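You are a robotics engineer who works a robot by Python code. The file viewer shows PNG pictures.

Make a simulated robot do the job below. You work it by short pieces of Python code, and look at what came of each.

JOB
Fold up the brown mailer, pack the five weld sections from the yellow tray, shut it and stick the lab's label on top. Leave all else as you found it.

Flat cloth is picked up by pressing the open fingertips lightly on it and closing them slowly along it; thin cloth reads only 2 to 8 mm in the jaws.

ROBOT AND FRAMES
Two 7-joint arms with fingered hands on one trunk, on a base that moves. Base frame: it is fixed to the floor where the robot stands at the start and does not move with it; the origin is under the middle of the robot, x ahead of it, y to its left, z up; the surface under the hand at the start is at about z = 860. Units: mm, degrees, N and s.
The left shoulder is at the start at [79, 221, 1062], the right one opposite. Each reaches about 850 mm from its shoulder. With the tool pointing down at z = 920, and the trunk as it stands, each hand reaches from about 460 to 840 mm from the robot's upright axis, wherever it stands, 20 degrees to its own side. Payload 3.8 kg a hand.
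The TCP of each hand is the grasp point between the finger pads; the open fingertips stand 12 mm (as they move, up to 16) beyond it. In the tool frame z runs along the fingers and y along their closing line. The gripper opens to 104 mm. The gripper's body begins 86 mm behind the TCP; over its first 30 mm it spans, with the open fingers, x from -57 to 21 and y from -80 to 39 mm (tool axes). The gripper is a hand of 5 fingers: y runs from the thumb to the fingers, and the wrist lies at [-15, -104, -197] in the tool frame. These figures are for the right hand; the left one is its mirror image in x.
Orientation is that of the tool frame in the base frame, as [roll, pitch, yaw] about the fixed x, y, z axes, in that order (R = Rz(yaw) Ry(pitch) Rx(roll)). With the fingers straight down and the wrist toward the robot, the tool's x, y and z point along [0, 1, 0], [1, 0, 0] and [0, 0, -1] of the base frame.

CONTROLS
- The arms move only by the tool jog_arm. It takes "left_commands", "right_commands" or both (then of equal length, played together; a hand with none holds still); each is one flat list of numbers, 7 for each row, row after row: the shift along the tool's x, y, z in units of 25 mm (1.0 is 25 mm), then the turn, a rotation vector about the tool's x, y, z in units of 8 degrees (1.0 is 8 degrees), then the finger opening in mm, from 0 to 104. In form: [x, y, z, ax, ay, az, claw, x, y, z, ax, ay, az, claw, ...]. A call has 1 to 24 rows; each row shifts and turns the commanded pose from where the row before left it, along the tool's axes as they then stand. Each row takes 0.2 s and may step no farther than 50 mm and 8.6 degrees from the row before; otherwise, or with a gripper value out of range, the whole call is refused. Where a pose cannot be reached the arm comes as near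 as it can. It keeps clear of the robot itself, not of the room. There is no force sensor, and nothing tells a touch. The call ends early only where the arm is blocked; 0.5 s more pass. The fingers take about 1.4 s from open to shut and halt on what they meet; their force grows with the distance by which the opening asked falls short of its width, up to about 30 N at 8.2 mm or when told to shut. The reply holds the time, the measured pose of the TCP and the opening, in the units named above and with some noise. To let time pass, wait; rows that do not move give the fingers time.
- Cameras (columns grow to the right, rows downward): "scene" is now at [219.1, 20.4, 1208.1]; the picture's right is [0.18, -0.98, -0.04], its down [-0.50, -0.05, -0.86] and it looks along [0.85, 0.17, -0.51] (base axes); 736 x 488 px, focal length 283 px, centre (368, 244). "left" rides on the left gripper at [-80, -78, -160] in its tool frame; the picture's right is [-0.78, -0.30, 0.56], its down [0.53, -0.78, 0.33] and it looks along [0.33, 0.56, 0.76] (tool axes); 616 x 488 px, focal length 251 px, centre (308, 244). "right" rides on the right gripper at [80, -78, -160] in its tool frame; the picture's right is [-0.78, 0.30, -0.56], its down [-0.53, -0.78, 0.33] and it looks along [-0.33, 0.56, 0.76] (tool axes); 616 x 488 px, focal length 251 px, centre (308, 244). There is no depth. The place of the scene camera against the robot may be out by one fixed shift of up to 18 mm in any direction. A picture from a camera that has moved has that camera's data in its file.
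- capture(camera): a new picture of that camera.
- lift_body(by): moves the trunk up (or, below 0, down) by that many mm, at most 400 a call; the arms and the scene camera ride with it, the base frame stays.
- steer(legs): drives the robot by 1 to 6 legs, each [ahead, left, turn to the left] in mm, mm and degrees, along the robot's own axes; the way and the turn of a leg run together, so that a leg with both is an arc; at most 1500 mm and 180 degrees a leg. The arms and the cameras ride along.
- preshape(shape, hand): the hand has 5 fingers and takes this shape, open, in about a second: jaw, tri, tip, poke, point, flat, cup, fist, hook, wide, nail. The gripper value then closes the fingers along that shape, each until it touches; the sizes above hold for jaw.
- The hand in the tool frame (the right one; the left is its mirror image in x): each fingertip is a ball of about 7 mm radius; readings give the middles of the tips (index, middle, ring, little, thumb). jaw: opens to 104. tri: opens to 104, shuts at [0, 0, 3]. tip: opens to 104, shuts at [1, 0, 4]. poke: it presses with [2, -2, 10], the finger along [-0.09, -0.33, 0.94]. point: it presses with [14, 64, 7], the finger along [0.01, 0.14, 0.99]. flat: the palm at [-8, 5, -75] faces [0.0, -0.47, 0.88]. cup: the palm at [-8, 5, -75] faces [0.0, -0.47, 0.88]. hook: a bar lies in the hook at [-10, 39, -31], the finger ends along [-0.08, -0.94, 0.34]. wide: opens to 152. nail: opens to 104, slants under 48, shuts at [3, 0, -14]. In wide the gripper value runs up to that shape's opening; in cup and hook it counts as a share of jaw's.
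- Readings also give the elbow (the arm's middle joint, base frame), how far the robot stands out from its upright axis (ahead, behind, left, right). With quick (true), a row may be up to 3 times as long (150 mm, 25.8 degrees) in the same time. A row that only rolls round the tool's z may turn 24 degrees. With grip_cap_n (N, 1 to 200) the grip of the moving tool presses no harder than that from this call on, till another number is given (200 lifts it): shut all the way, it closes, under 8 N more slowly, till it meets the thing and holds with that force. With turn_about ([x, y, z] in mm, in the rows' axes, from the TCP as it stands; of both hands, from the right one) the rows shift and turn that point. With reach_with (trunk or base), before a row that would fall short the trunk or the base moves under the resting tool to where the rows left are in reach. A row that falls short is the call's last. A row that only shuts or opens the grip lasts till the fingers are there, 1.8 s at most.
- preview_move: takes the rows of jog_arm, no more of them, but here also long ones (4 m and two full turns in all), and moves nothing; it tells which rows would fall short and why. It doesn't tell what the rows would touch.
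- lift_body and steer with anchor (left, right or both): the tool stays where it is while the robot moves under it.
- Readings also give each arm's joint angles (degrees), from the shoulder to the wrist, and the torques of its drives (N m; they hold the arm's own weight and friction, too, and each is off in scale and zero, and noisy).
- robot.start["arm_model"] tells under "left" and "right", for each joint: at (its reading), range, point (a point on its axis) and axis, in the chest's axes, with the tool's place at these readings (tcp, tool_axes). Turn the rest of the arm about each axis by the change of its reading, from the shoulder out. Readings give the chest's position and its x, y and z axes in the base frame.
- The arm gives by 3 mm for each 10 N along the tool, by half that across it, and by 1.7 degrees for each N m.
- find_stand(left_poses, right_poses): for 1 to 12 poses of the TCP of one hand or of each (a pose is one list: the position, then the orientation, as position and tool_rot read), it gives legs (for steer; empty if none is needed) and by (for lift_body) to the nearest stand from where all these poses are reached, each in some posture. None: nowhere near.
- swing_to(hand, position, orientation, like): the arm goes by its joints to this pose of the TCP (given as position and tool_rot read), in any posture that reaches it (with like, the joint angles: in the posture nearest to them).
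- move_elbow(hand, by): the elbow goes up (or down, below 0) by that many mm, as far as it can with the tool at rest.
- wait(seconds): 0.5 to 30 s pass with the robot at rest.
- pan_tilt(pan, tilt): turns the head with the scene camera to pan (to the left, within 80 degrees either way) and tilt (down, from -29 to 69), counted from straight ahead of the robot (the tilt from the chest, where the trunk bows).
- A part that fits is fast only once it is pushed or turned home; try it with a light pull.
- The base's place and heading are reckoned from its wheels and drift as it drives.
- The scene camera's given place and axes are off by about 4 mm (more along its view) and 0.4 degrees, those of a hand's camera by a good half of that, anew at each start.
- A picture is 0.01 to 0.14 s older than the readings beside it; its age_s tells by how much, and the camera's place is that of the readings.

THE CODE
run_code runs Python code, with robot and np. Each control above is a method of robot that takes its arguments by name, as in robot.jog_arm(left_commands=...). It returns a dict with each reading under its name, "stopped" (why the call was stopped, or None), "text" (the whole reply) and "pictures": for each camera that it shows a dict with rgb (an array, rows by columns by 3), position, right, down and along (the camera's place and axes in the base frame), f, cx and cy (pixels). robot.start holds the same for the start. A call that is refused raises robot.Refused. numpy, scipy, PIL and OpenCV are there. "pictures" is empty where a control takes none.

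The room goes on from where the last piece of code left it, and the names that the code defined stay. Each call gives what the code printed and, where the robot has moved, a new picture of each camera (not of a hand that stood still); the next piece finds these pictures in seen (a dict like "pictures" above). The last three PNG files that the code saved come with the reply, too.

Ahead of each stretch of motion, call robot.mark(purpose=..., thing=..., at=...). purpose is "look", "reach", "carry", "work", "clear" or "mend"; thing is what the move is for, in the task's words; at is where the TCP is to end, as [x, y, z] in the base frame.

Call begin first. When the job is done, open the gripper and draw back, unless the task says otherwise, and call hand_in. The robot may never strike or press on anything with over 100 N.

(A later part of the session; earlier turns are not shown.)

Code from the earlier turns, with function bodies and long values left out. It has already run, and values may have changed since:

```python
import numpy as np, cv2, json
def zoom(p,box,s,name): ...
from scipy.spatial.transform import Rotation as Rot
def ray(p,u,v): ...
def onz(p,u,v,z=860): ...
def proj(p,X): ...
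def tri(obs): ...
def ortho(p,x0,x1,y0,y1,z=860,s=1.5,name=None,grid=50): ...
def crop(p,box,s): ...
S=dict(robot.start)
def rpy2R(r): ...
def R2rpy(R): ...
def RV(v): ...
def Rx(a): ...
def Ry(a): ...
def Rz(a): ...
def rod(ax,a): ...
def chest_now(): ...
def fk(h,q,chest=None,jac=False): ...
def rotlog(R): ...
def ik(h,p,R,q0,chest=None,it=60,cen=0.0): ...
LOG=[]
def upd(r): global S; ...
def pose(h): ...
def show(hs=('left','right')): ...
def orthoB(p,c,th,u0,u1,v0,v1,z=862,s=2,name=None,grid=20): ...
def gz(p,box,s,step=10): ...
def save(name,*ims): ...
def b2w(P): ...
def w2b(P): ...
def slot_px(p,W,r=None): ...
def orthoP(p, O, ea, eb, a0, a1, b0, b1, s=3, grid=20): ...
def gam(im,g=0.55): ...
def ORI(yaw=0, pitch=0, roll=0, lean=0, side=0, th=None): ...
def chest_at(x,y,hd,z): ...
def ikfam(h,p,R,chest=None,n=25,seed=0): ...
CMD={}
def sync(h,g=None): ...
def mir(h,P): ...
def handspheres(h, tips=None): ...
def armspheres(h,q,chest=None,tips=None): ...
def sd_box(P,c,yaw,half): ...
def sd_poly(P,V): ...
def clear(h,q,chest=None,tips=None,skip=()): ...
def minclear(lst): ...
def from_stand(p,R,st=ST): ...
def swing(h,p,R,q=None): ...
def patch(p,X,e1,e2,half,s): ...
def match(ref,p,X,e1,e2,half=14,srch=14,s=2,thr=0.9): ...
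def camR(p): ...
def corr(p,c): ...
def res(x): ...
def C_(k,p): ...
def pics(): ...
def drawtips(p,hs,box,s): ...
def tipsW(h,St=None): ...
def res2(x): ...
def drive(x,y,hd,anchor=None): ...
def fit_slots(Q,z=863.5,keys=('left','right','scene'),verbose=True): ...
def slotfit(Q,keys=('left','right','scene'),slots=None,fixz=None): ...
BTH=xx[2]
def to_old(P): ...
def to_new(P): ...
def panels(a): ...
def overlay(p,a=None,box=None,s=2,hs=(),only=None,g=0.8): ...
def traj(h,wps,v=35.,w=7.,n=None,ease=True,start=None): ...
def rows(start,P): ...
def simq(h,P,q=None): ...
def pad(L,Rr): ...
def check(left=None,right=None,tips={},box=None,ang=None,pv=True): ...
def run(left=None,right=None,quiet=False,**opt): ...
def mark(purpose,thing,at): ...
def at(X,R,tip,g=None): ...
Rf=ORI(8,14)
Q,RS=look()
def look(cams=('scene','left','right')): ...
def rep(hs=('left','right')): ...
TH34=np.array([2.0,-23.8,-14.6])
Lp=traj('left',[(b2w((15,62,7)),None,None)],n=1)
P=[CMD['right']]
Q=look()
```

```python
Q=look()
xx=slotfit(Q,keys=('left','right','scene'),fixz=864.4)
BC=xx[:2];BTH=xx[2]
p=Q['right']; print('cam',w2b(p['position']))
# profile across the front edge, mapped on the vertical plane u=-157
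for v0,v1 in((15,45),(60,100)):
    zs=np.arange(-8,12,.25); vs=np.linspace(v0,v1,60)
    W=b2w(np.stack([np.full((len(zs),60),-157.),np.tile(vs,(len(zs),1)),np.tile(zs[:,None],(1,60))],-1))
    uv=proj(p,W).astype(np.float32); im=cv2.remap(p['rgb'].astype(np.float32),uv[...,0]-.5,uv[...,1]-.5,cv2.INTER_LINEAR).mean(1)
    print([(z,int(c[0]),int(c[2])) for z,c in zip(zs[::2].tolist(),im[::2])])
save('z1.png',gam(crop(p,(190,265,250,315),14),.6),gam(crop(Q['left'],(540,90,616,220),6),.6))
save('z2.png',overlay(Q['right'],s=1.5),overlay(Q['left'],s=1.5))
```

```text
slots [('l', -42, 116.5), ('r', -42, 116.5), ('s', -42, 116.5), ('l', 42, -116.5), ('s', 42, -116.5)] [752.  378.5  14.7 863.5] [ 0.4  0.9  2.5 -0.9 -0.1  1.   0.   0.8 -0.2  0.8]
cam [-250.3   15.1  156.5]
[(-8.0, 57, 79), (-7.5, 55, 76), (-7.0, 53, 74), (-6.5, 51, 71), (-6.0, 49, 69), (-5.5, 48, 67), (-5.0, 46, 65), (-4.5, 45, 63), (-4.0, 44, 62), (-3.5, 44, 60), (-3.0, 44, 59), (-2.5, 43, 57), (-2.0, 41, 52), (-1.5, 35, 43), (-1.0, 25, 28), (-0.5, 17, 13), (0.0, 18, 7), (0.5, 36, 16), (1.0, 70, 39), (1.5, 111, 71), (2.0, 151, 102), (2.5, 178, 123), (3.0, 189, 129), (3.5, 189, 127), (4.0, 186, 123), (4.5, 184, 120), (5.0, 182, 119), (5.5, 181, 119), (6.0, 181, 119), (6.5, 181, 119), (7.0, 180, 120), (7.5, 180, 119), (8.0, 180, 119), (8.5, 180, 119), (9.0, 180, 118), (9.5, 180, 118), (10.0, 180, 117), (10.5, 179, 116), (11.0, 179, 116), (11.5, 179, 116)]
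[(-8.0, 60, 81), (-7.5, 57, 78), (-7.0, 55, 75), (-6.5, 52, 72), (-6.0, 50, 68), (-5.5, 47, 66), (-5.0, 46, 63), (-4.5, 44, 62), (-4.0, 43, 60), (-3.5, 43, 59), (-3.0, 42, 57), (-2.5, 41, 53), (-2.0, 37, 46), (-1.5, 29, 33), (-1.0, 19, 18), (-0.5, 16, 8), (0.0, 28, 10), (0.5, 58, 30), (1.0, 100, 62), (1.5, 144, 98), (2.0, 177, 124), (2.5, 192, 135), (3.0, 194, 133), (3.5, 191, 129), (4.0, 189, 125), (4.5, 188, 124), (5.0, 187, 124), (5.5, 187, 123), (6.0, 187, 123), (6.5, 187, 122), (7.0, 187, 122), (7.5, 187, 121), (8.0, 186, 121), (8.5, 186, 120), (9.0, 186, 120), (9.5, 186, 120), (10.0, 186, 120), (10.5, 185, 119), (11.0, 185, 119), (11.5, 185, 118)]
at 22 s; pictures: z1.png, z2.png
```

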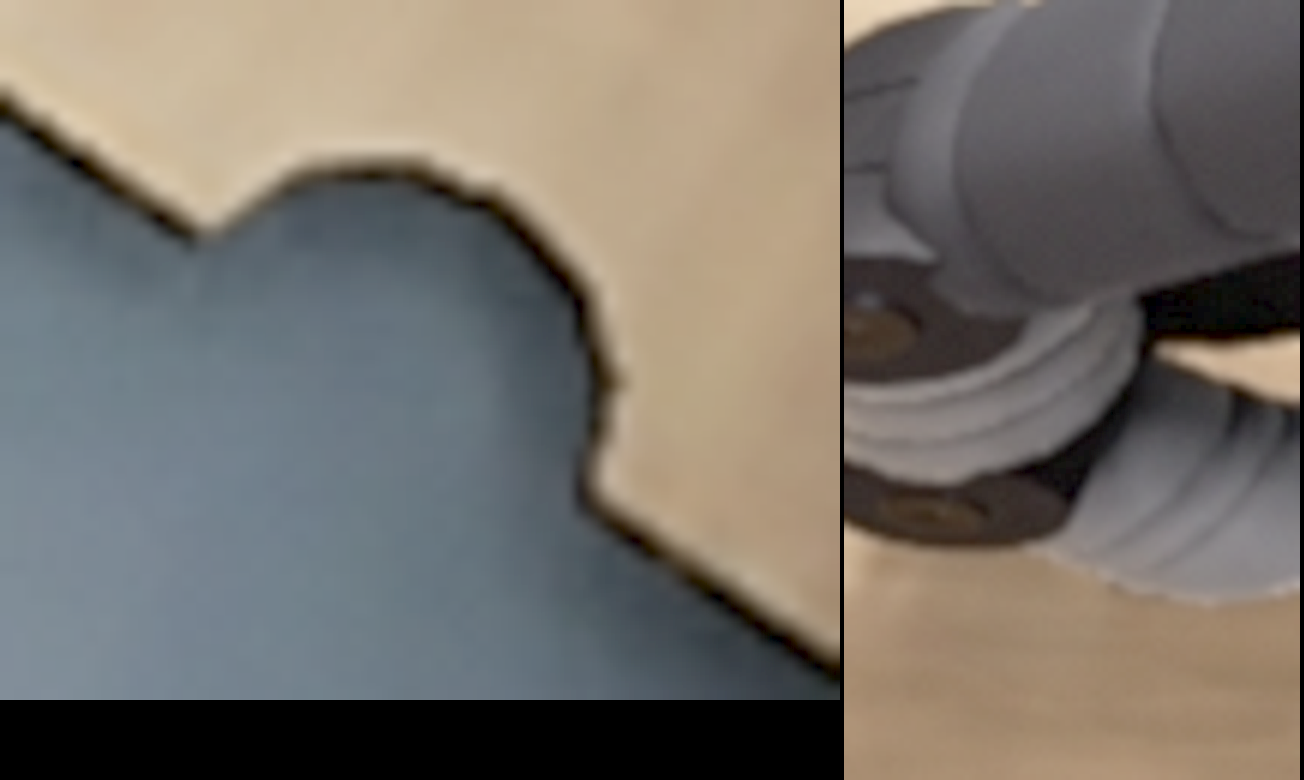

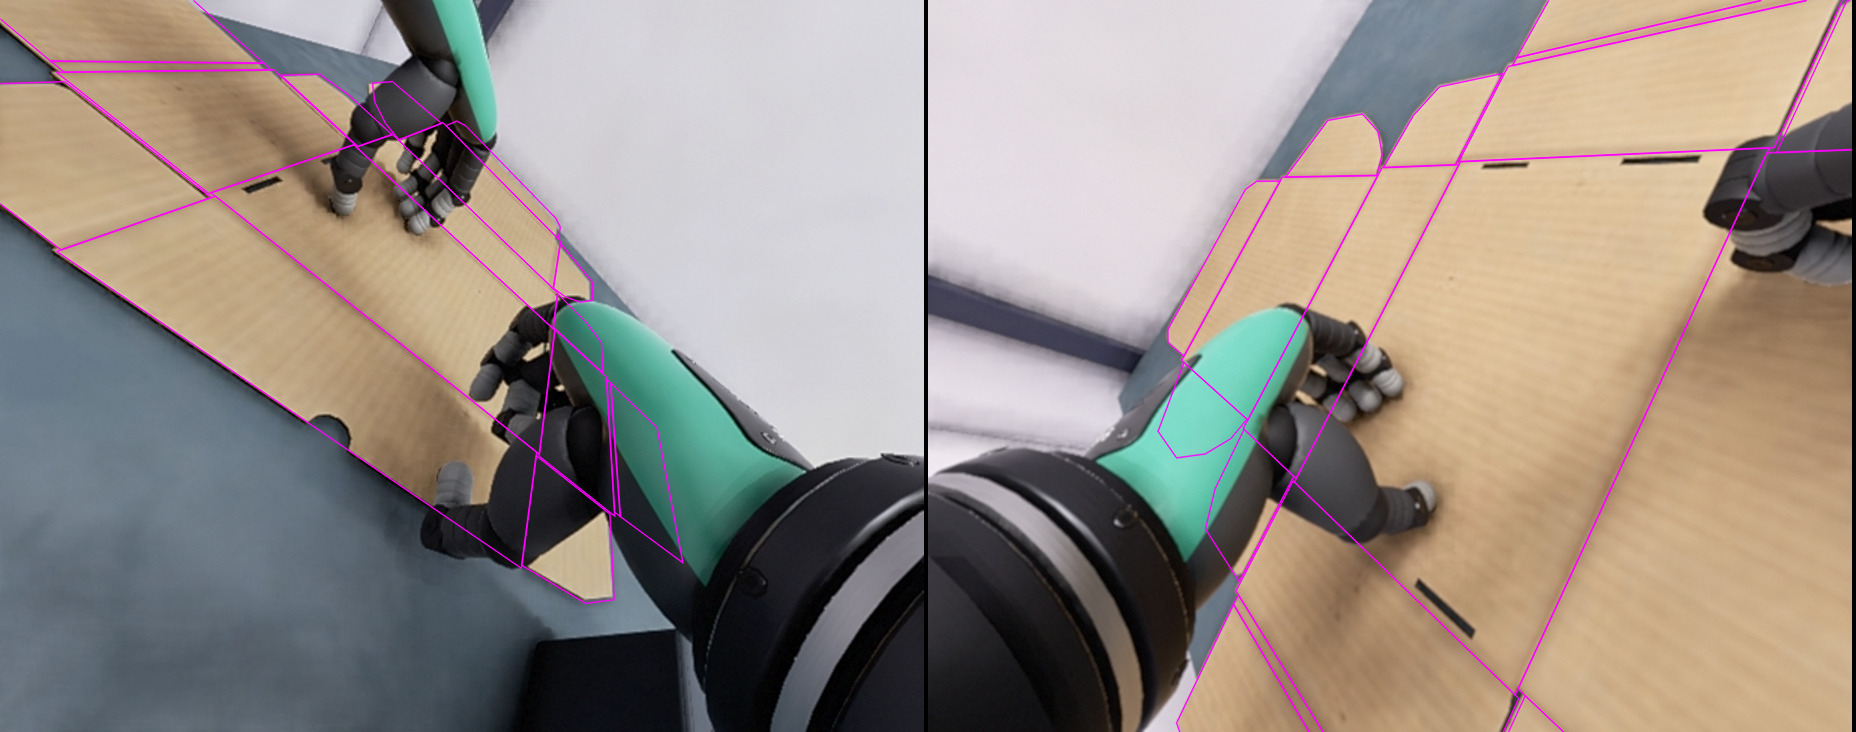

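```python
def force(h,Sa,Sb,tip):
    ch=(np.array(Sa['chest position']),np.array(Sa['chest axes']).T)
    p,R,pts,J=fk(h,Sa[h+'_joint angles'],ch,True); X=p+R@tip; ax=J[3:].T/200
    Jv=np.cross(ax,X-pts)/1000
    d=np.array(Sa[h+'_joint torques'])-np.array(Sb[h+'_joint torques']); w=1/np.array([.6,.6,.3,.35,.1,.07,.05])
    F=np.linalg.lstsq(-Jv*w[:,None],d*w,rcond=None)[0]
    return F@Rz(BTH),d+Jv@F
for i,St in enumerate(LOG): print(i,St['t'],St['chest position'],St['robot x, y, heading'])
print(force('right',LOG[-2],LOG[-1],TH34),force('right',LOG[-3],LOG[-1],TH34),force('right',LOG[-4],LOG[-1],TH34))
print(force('left',LOG[-1],LOG[-2],np.zeros(3)),force('left',LOG[-2],LOG[-3],np.zeros(3)))
```

```text
0 3.2 [-23.1, 1.1, 1297.8] [3.5, 0.1, 0.0]
1 4.7 [-22.8, -0.1, 1299.2] [3.5, 0.1, 0.0]
2 9.0 [-23.6, 0.9, 1301.1] [3.5, 0.1, 0.0]
3 11.1 [-24.0, 1.4, 1300.0] [3.5, 0.1, 0.0]
4 13.8 [208.8, 200.3, 1298.9] [232.2, 209.0, 14.1]
5 14.7 [208.9, 202.4, 1300.7] [232.1, 208.9, 14.1]
6 17.1 [209.6, 201.5, 1299.9] [232.1, 208.9, 14.1]
7 18.8 [209.6, 201.4, 1299.9] [232.1, 208.9, 14.1]
8 20.1 [207.0, 201.5, 1299.7] [232.0, 208.9, 14.1]
9 22.3 [207.4, 201.5, 1299.7] [232.1, 208.9, 14.1]
(array([-3.3, -0.2,  3.6]), array([ 0.1, -0.7, -0.1, -0.1, -0. ,  0. , -0.1])) (array([0.7, 0.2, 0.3]), array([-0.3,  0.1,  0.1,  0. ,  0. ,  0. , -0. ])) (array([ 1.1,  0.4, -0.2]), array([ 0.1, -0. ,  0.4,  0. ,  0.1,  0. , -0.1]))
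(array([-1.9, -0.2,  7.1]), array([-0.4,  0.4,  0.2, -0.1,  0.1,  0. , -0. ])) (array([ 1.8, -1.1, -3.2]), array([-0.8,  0.2,  0.2,  0.2,  0.1,  0. , -0. ]))
at 22 s; pictures: none, as the robot has not moved
```

```python
Rf=ORI(15,8)
P=traj('right',[at((-172,0,22),Rf,TH34),at((-172,26,12),Rf,TH34),at((-172,26,4.5),Rf,TH34)],v=22)
check(right=P,box=True)
Pa=[at((-79.5-81*np.cos(np.radians(a)),26,2.5+81*np.sin(np.radians(a))),Rf,TH34,34) for a in range(5,56,10)]
check(right=Pa,pv=False)
mark('mend','brown mailer: nail to the front wall again',P[-1][0])
r=run(right=P); print(S['right_fingertips']); print(force('right',LOG[-1],LOG[-2],TH34))
```

```text
right 6 rows; ikerr 0.0 margin [ 72.  32.  94.  32. 145.  49. 125.] q end [ 11.   9. -53. 101. -16. -64.  43.] elbow [ 369.  -10. 1014.]
    {'table': (-1, 'thumb', 5), 'printer': (46, 'palm', 0), 'label': (55, 'fore', 5), 'card': (192, 'upper', 3), 'wall': (314, 'cam', 5)}
    arms apart (55, 'fore', 'cam', 4)
    box right {'F': (1, 'f0', 5)}
    preview: every row is in reach | right fingertips at the last pose, as now bent (base frame): [[621.0, 384.0, 871.0], [598.0, 359.0, 900.0], [602.0, 343.0, 908.0], [607.0, 331.0, 915.0], [578.0, 360.0, 866.0]]
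right 6 rows; ikerr 0.0 margin [ 78.  29.  95.  41. 149.  44. 129.] q end [ 19.   6. -49. 102.  -9. -71.  37.] elbow [ 405.   14. 1026.]
    {'table': (4, 'thumb', 0), 'printer': (67, 'fore', 0), 'label': (57, 'fore', 0), 'card': (173, 'upper', 5), 'wall': (306, 'cam', 5)}
    arms apart (0, 'cam', 'palm', 5)
L box [12.1 61.1 13.3] err [ 0.4 -0.8  6. ] [ 0.3 -1.6  6.5] rot [-0.  -0.4  0.2] g 51.8 q [ 27.  12. -22.  78.  31. -63. -18.] elb [ 329.  512. 1052.]
    tips [34.5 37.7  9.5] [45.5 50.9 10. ] [54.8 63.5 14. ] [64.5 75.3 25.7] [-14.9  80.5  10.6] tq [8.89, 0.39, 1.05, 3.26, -0.21, 0.01, -0.04]
R box [-146.1   31.9   -5.5] err [0.3 0.6 0.9] [1.  1.8 1.3] rot [ 0.1 -0.1 -0. ] g 34.2 q [ 11.   9. -53. 101. -17. -64.  44.] elb [ 371.  -10. 1014.]
    tips [-125.2   38.8   11.9] [-153.7   21.3   40.1] [-154.2    4.9   47.6] [-152.4   -8.9   54.9] [-172.    26.7    6.6] tq [7.19, -1.53, 1.42, 5.57, -0.32, 0.22, 0.05]
t 24.0 chest [209.0, 201.8, 1299.5]
[[1.3, 24.2, -14.1], [-8.2, -3.5, -46.6], [-23.9, -7.2, -54.7], [-37.7, -7.9, -62.2], [1.7, -24.4, -15.7]]
(array([1.9, 0.5, 1.3]), array([ 1.7, -2.2,  0.2, -0.5,  0.1, -0.1, -0.1]))
at 24 s; pictures: scene, right
```

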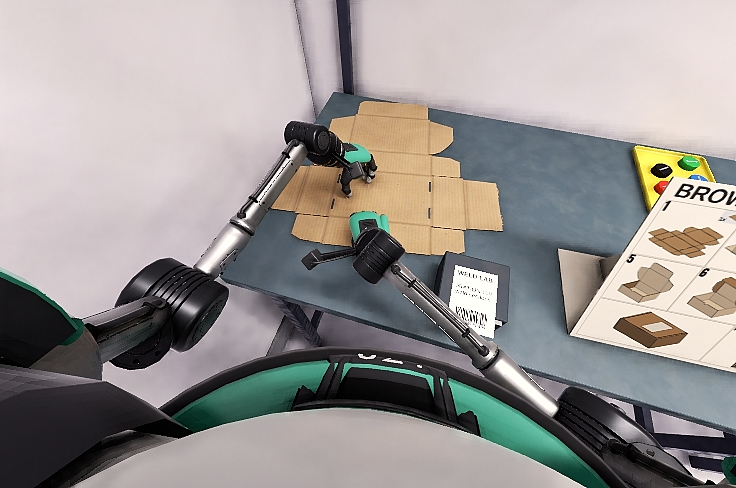

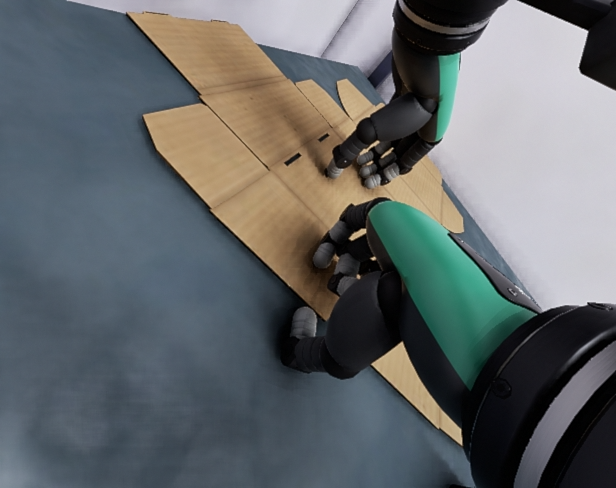

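```python
S0=LOG[-1]
P=traj('right',[at((-166,26,3.5),Rf,TH34)],n=2)
mark('work','brown mailer: nail under the front wall',at((-156,26,3.5),Rf,TH34)[0])
r=run(right=P,quiet=True); rep(['right']); print(S['right_fingertips'][4],force('right',LOG[-1],S0,TH34))
P=traj('right',[at((-156,26,3.5),Rf,TH34)],n=3)
r=run(right=P); print(S['right_fingertips'][4],force('right',LOG[-1],S0,TH34))
Q=look()
save('z1.png',overlay(Q['right'],box=(200,200,420,420),s=5))
```

```text
R box [-139.7   33.3   -4.1] err [1.  2.5 3.9] [1.  2.6 3.1] rot [ 0.2 -0.  -0. ] g 34.2 q [ 11.   8. -53. 100. -16. -64.  43.] elb [ 374.   -6. 1014.]
    tips [-118.8   40.2   13.2] [-147.3   22.6   41.5] [-147.8    6.2   48.9] [-146.    -7.6   56.2] [-166.3   28.     7.2] tq [6.6, -1.46, 1.45, 4.15, -0.39, 0.01, 0.0]
t 24.9 chest [208.6, 201.9, 1299.5]
[1.8, -25.2, -15.0] (array([-1.1,  0.1,  3. ]), array([ 0. , -0.9, -0.1, -0.2, -0. , -0. , -0. ]))
L box [11.7 61.1 13.9] err [ 0.2 -1.2  6.6] [-0.4 -1.3  7.3] rot [-0.4 -0.5  0.2] g 49.2 q [ 27.  12. -22.  78.  31. -62. -18.] elb [ 330.  510. 1052.]
    tips [34.1 37.7 10.4] [43.8 51.2  9.9] [54.4 63.5 14.8] [64.1 75.4 26.4] [-12.9  79.9  10.9] tq [8.57, 0.32, 0.76, 3.23, -0.05, 0.01, -0.06]
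R box [-133.5   33.3   -4.3] err [-2.7  2.9  3.1] [-2.8  2.3  3.5] rot [0.2 0.1 0.1] g 35.0 q [ 12.   8. -52.  98. -15. -64.  42.] elb [ 379.    1. 1015.]
    tips [-112.5   40.2   13. ] [-140.9   22.7   41.3] [-141.4    6.2   48.8] [-139.4   -7.6   56.1] [-161.1   27.6    6.4] tq [8.61, -1.22, 2.98, 3.82, -1.21, 0.63, 0.08]
t 26.0 chest [207.3, 201.0, 1299.3]
[1.7, -26.4, -14.5] (array([-8.2, -1.3,  4.9]), array([-0.3, -0.8, -0.3, -0.1, -0.1, -0. ,  0. ]))
at 26 s; pictures: scene, right, z1.png
```

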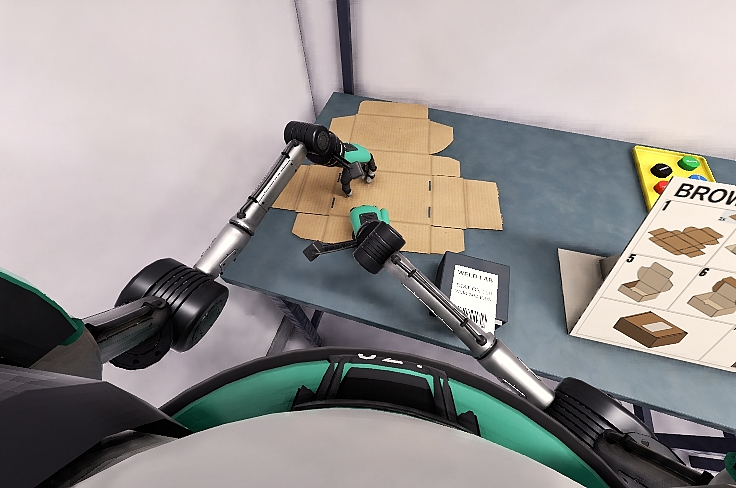

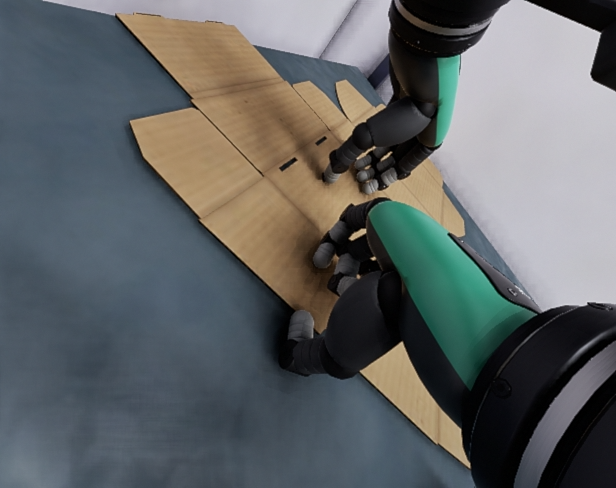

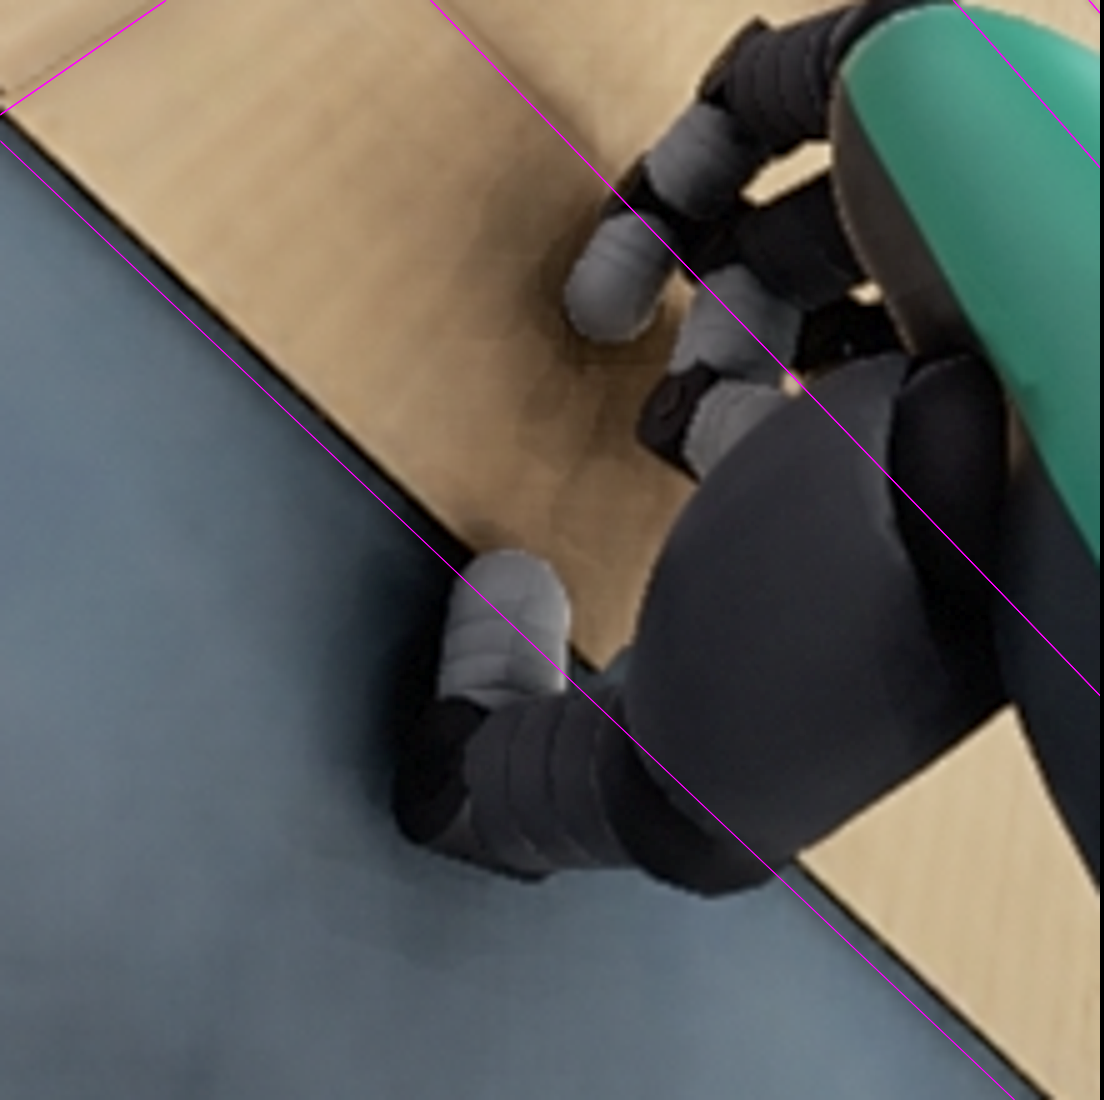

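```python
S1=LOG[-1]
P=[at((-155.3,26,6.5),ORI(15,10),TH34,34),at((-154.8,26,9),ORI(15,12),TH34,34),at((-154.4,26,12),ORI(15,14),TH34,34),at((-153.8,26,17),ORI(15,15),TH34,34),at((-152.8,26,22),ORI(15,15),TH34,34)]
mark('work','brown mailer: raise the front wall',P[-1][0])
r=run(right=P); print(S['right_fingertips'][4],force('right',LOG[-1],S0,TH34))
Q=look()
save('z1.png',overlay(Q['right'],box=(130,130,420,420),s=4))
```

```text
L box [12.2 60.3 12.7] err [ 1.4 -2.5  5.5] [-0.5 -1.4  5.9] rot [-0.1 -0.3  0.2] g 50.7 q [ 27.  12. -22.  78.  31. -63. -18.] elb [ 331.  507. 1051.]
    tips [34.6 36.9  9. ] [44.3 50.4  8.5] [55.  62.7 13.4] [64.6 74.6 25.1] [-14.3  79.6   9. ] tq [8.29, 0.63, 0.53, 2.98, 0.01, -0.24, -0.04]
R box [-128.3   32.3   10. ] err [-1.6  0.7 -4.4] [-2.1  2.  -3.7] rot [-0.3  0.   0.1] g 34.4 q [ 10.  10. -53. 102. -22. -60.  46.] elb [ 370.  -12. 1012.]
    tips [-109.6   38.8   29.9] [-141.1   20.6   54.2] [-142.4    4.    61.2] [-141.4   -9.9   68.3] [-157.    25.3   17.4] tq [10.85, -3.88, 2.98, 7.74, -1.34, 1.31, 0.21]
t 27.4 chest [207.9, 202.1, 1298.8]
[0.7, -26.7, -14.7] (array([-6. , -2. , -4.4]), array([-0.5, -0.4, -0.4, -0.1, -0.2, -0. ,  0. ]))
at 27 s; pictures: scene, right, z1.png
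```

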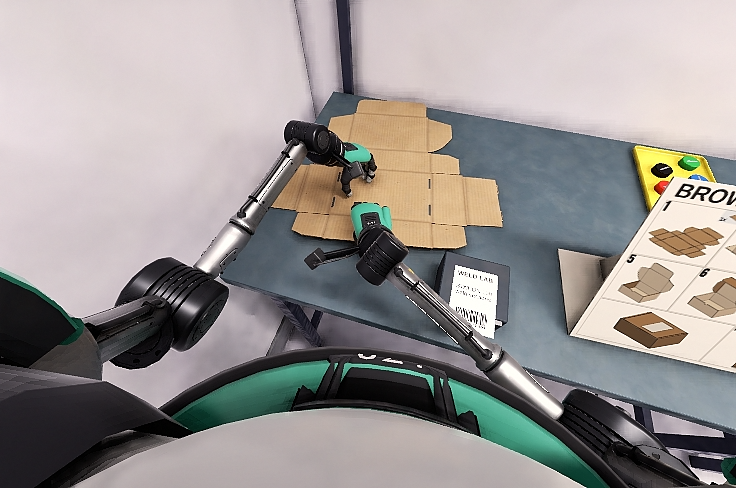

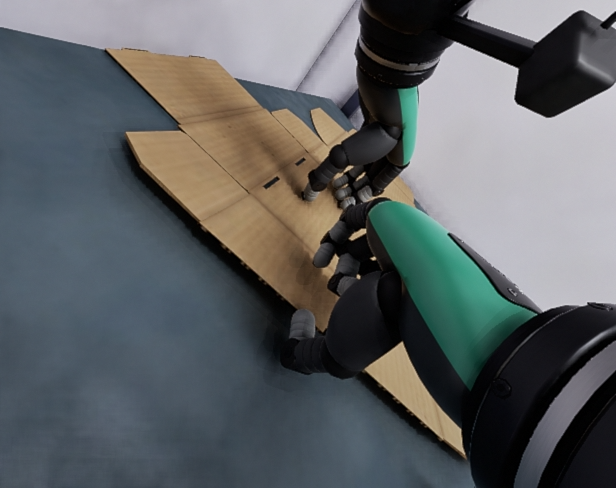

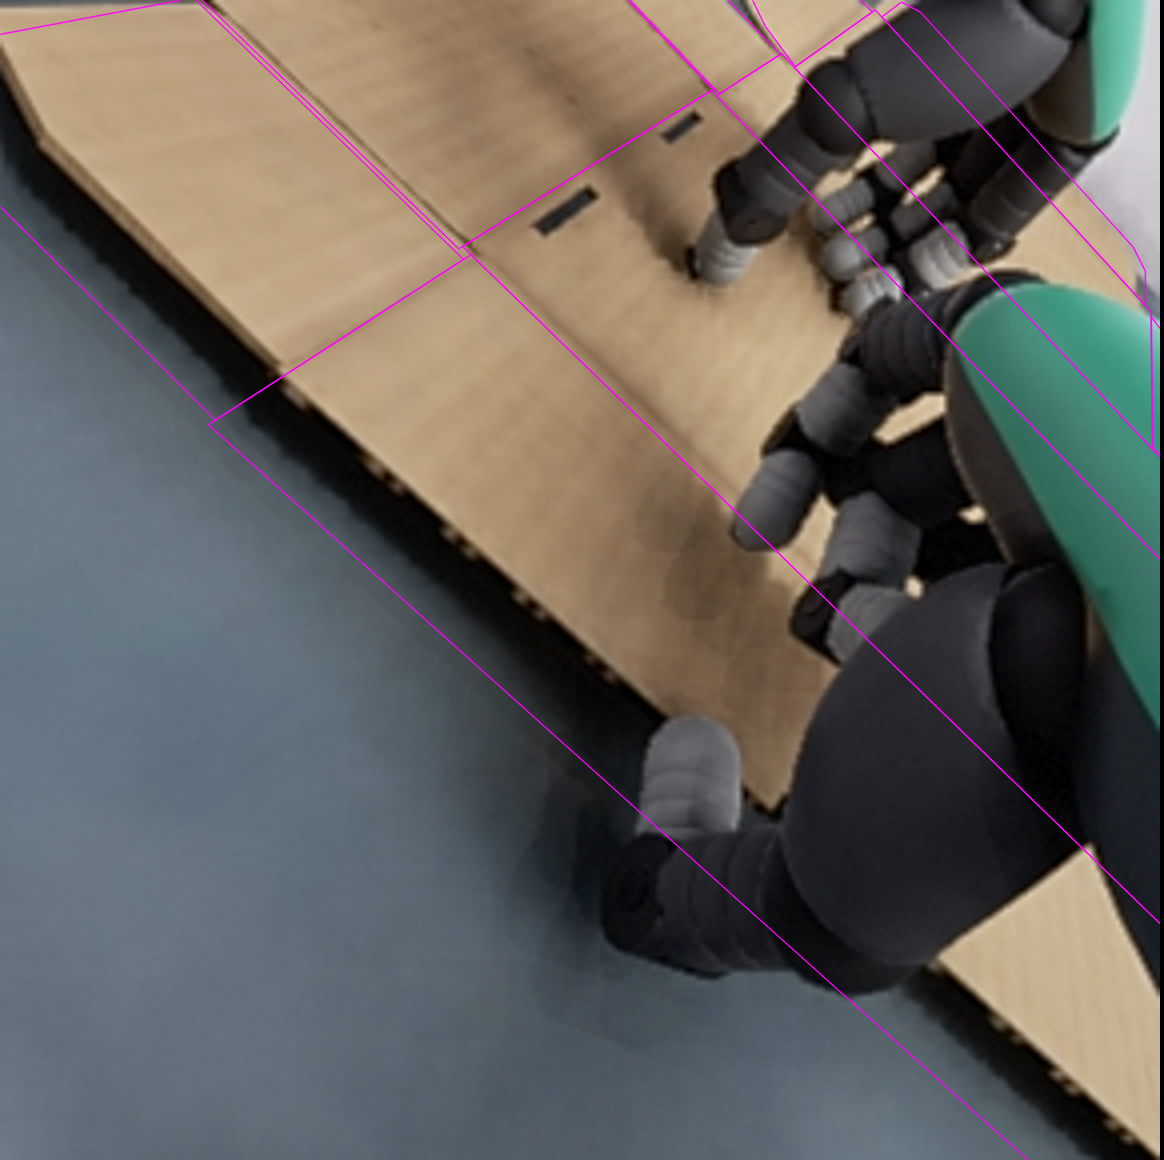

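```python
P=[at((-75.5-79.5*np.cos(np.radians(a)),26,3+79.5*np.sin(np.radians(a))),ORI(15,pt),TH34,34) for a,pt in((18,15),(23,16),(29,17),(35,18),(41,19),(46,20),(49,20))]
check(right=P)
```

```text
right 7 rows; ikerr 0.0 margin [ 77.  33.  95.  39. 142.  55. 127.] q end [ 13.  10. -51. 105. -21. -60.  45.] elbow [ 383.  -11. 1017.]
    {'table': (21, 'thumb', 0), 'printer': (71, 'fore', 0), 'label': (60, 'fore', 0), 'card': (183, 'upper', 6), 'wall': (318, 'cam', 0)}
    arms apart (7, 'cam', 'palm', 6)
    preview: every row is in reach | right fingertips at the last pose, as now bent (base frame): [[661.0, 395.0, 940.0], [634.0, 366.0, 961.0], [637.0, 350.0, 968.0], [640.0, 338.0, 974.0], [621.0, 371.0, 924.0]]
at 27 s; pictures: scene
```

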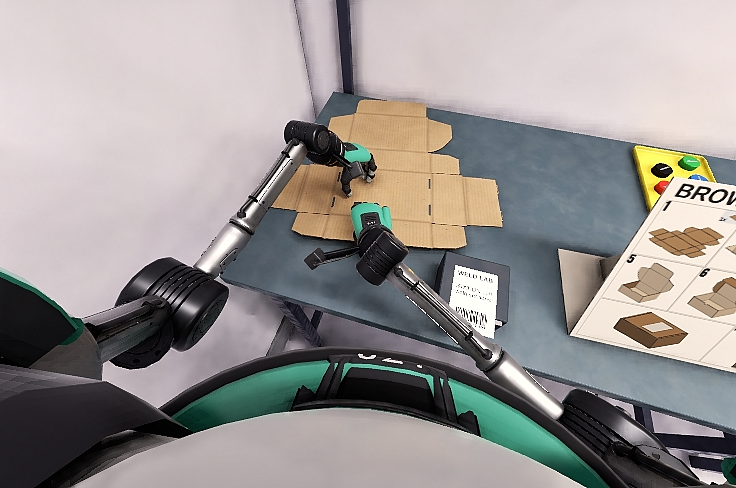

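```python
P=[at((-75.5-79.5*np.cos(np.radians(a)),26,3+79.5*np.sin(np.radians(a))),ORI(15,pt,side=sd),TH34,34) for a,pt,sd in((18,15,0),(23,16,1),(29,17,3),(35,18,5),(41,19,7),(46,20,9),(49,20,10))]
check(right=P,pv=False)
mark('work','brown mailer: raise the front wall',P[-1][0])
r=run(right=P); print(S['right_fingertips'][4],force('right',LOG[-1],S0,TH34))
Q=look(); ANG={'F':43}
save('z1.png',overlay(Q['right'],s=1.7),overlay(Q['scene'],box=(250,90,520,270),s=3.3))
```

```text
right 7 rows; ikerr 0.0 margin [ 76.  33.  95.  38. 143.  55. 122.] q end [ 10.  13. -48. 106. -18. -51.  50.] elbow [ 373.  -29. 1015.]
    {'table': (21, 'thumb', 0), 'printer': (71, 'fore', 0), 'label': (60, 'fore', 0), 'card': (189, 'upper', 6), 'wall': (318, 'cam', 0)}
    arms apart (10, 'cam', 'palm', 6)
L box [12.1 60.6 12.8] err [ 1.1 -2.4  5.6] [-0.5 -1.   6.1] rot [-0.  -0.2  0.2] g 50.6 q [ 27.  12. -22.  78.  31. -63. -18.] elb [ 331.  507. 1051.]
    tips [34.5 37.3  9. ] [44.2 50.7  8.6] [54.8 63.  13.5] [64.5 74.9 25.1] [-14.4  79.9   9.2] tq [7.86, 0.28, 0.36, 2.93, -0.03, -0.17, 0.02]
R box [-103.8   33.8   55.7] err [-3.2  1.9 -2.8] [-2.9  1.6 -2.6] rot [-0.1  0.3  0.1] g 33.3 q [ 10.  12. -48. 106. -18. -51.  49.] elb [ 373.  -30. 1014.]
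    tips [-86.7  36.   77.8] [-120.    13.8   95.5] [-121.9   -3.8   98.9] [-121.4  -19.   103.2] [-131.    26.9   61.1] tq [10.56, -2.06, 3.36, 7.38, -0.99, 1.22, 0.13]
t 29.2 chest [207.7, 202.1, 1298.8]
[1.4, -24.0, -15.5] (array([-6. , -1.8, -3.5]), array([-0.3,  1. , -0. ,  0.1,  0. ,  0.1, -0.1]))
at 29 s; pictures: scene, right, z1.png
```

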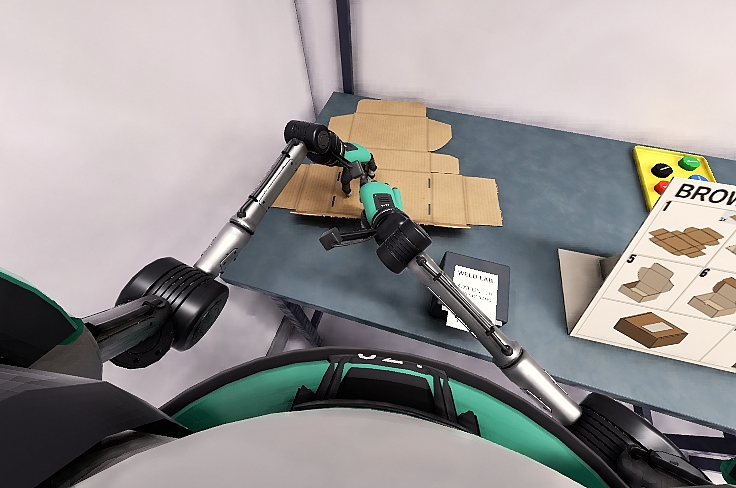

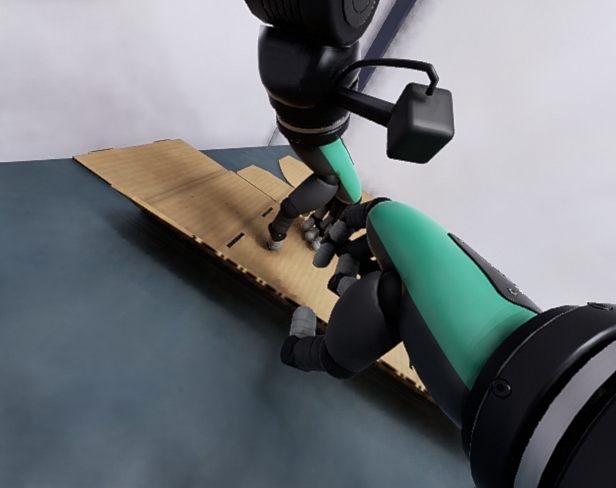

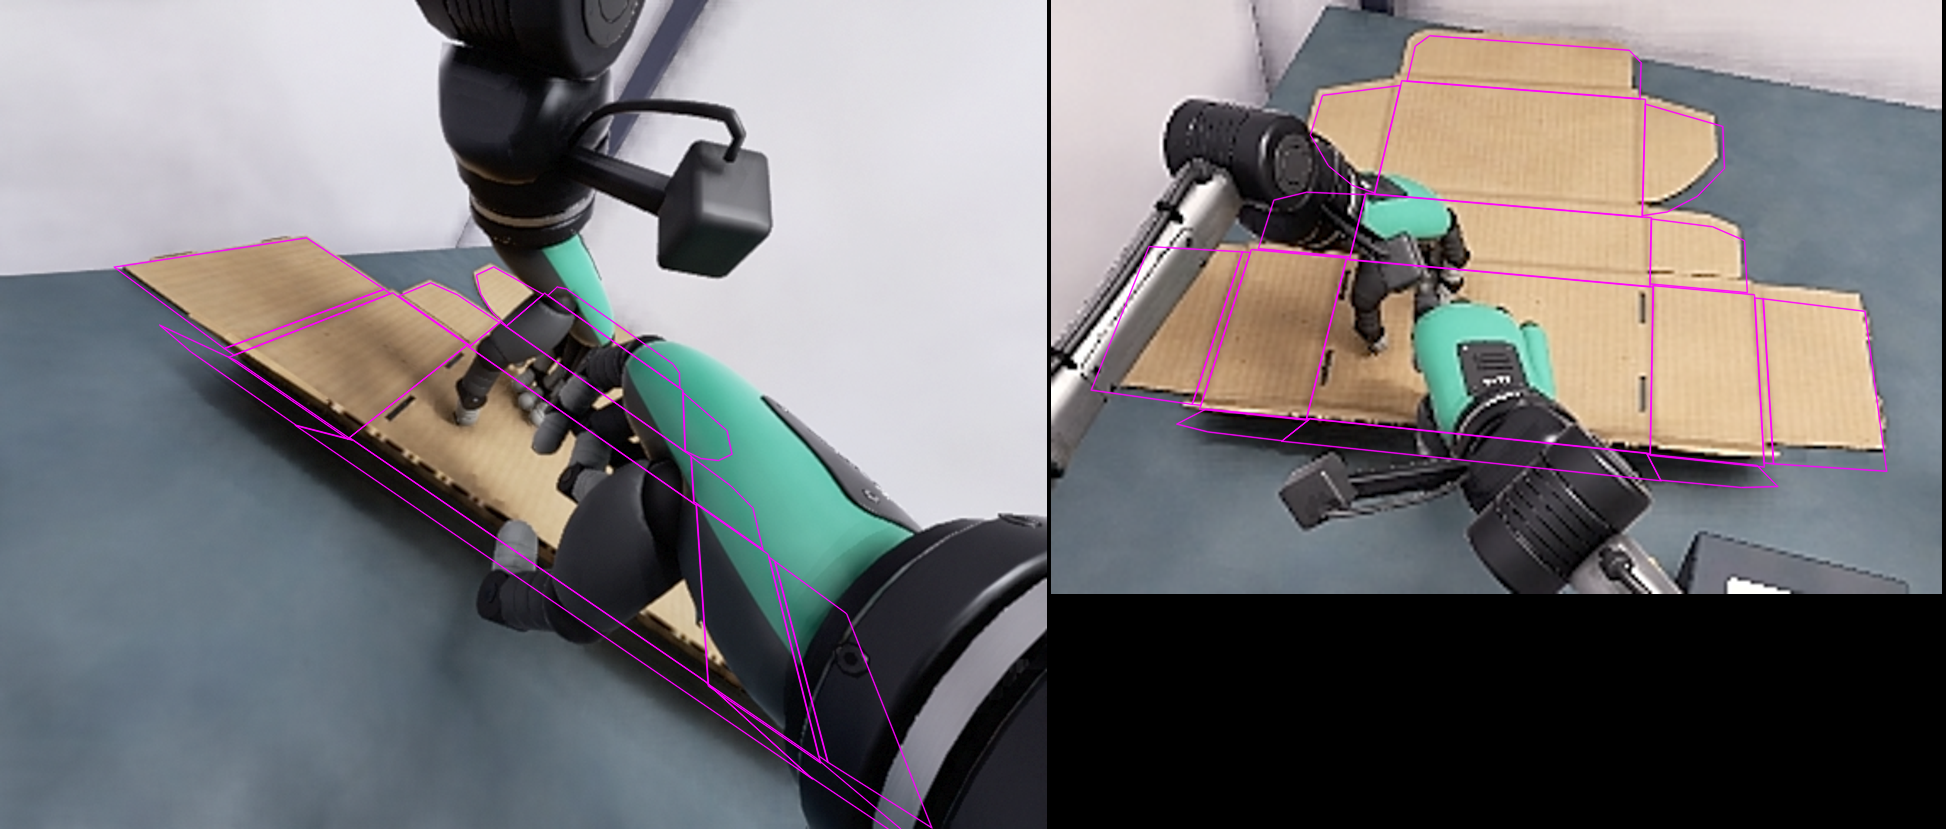

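```python
P=traj('right',[at((-140,24,62),ORI(15,20,side=10),TH34),at((-160,0,52),ORI(15,18,side=6),TH34),at((-165,-55,42),ORI(12,15),TH34)],v=25)
check(right=P,pv=False)
mark('reach','brown mailer: outer face of the front wall',P[-1][0])
r=run(right=P)
Q=look(); xx=slotfit(Q,fixz=864.4); BC=xx[:2];BTH=xx[2]; ANG={'F':25}
save('z1.png',overlay(Q['right'],s=1.7),overlay(Q['scene'],box=(250,90,520,270),s=3.3))
```

```text
right 6 rows; ikerr 0.0 margin [ 71.  36.  98.  28. 145.  54. 122.] q end [  5.  22. -46. 116. -16. -61.  45.] elbow [ 359.  -82. 1022.]
    {'table': (37, 'thumb', 5), 'printer': (43, 'f3', 5), 'label': (56, 'palm', 5), 'card': (191, 'fore', 5), 'wall': (343, 'f0', 0)}
    arms apart (13, 'cam', 'palm', 0)
L box [12.8 62.  13.5] err [ 1.6 -0.8  6.7] [0.4 0.4 6.4] rot [-0.2 -0.2  0.2] g 50.6 q [ 27.  12. -22.  78.  31. -63. -18.] elb [ 330.  512. 1056.]
    tips [35.1 38.7  9.8] [44.8 52.2  9.3] [55.5 64.5 14.2] [65.2 76.3 25.8] [-13.7  81.3   9.9] tq [7.96, -0.34, 0.31, 2.87, -0.03, -0.23, -0.02]
R box [-139.2  -50.1   32.5] err [ 0.1  1.1 -1.7] [-1.7  1.5 -1.4] rot [-0.1 -0.2 -0.1] g 33.8 q [  5.  23. -47. 116. -17. -61.  46.] elb [ 363.  -83. 1024.]
    tips [-120.2  -44.7   52.5] [-152.8  -61.2   76.6] [-155.1  -77.8   83.5] [-154.9  -91.8   90.5] [-166.4  -54.7   40.6] tq [6.72, 0.51, 2.39, 6.62, -0.68, 0.67, 0.16]
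t 30.9 chest [208.1, 202.5, 1298.7]
slots [('l', -42, 116.5), ('s', -42, 116.5), ('l', 42, -116.5), ('s', 42, -116.5), ('l', -42, -116.5)] [759.6 380.7  15.3 863.5] [-0.   0.3  0.2  0.9  1.1 -0.9  0.2  1.5 -1.3  0.4]
at 31 s; pictures: scene, right, z1.png
```

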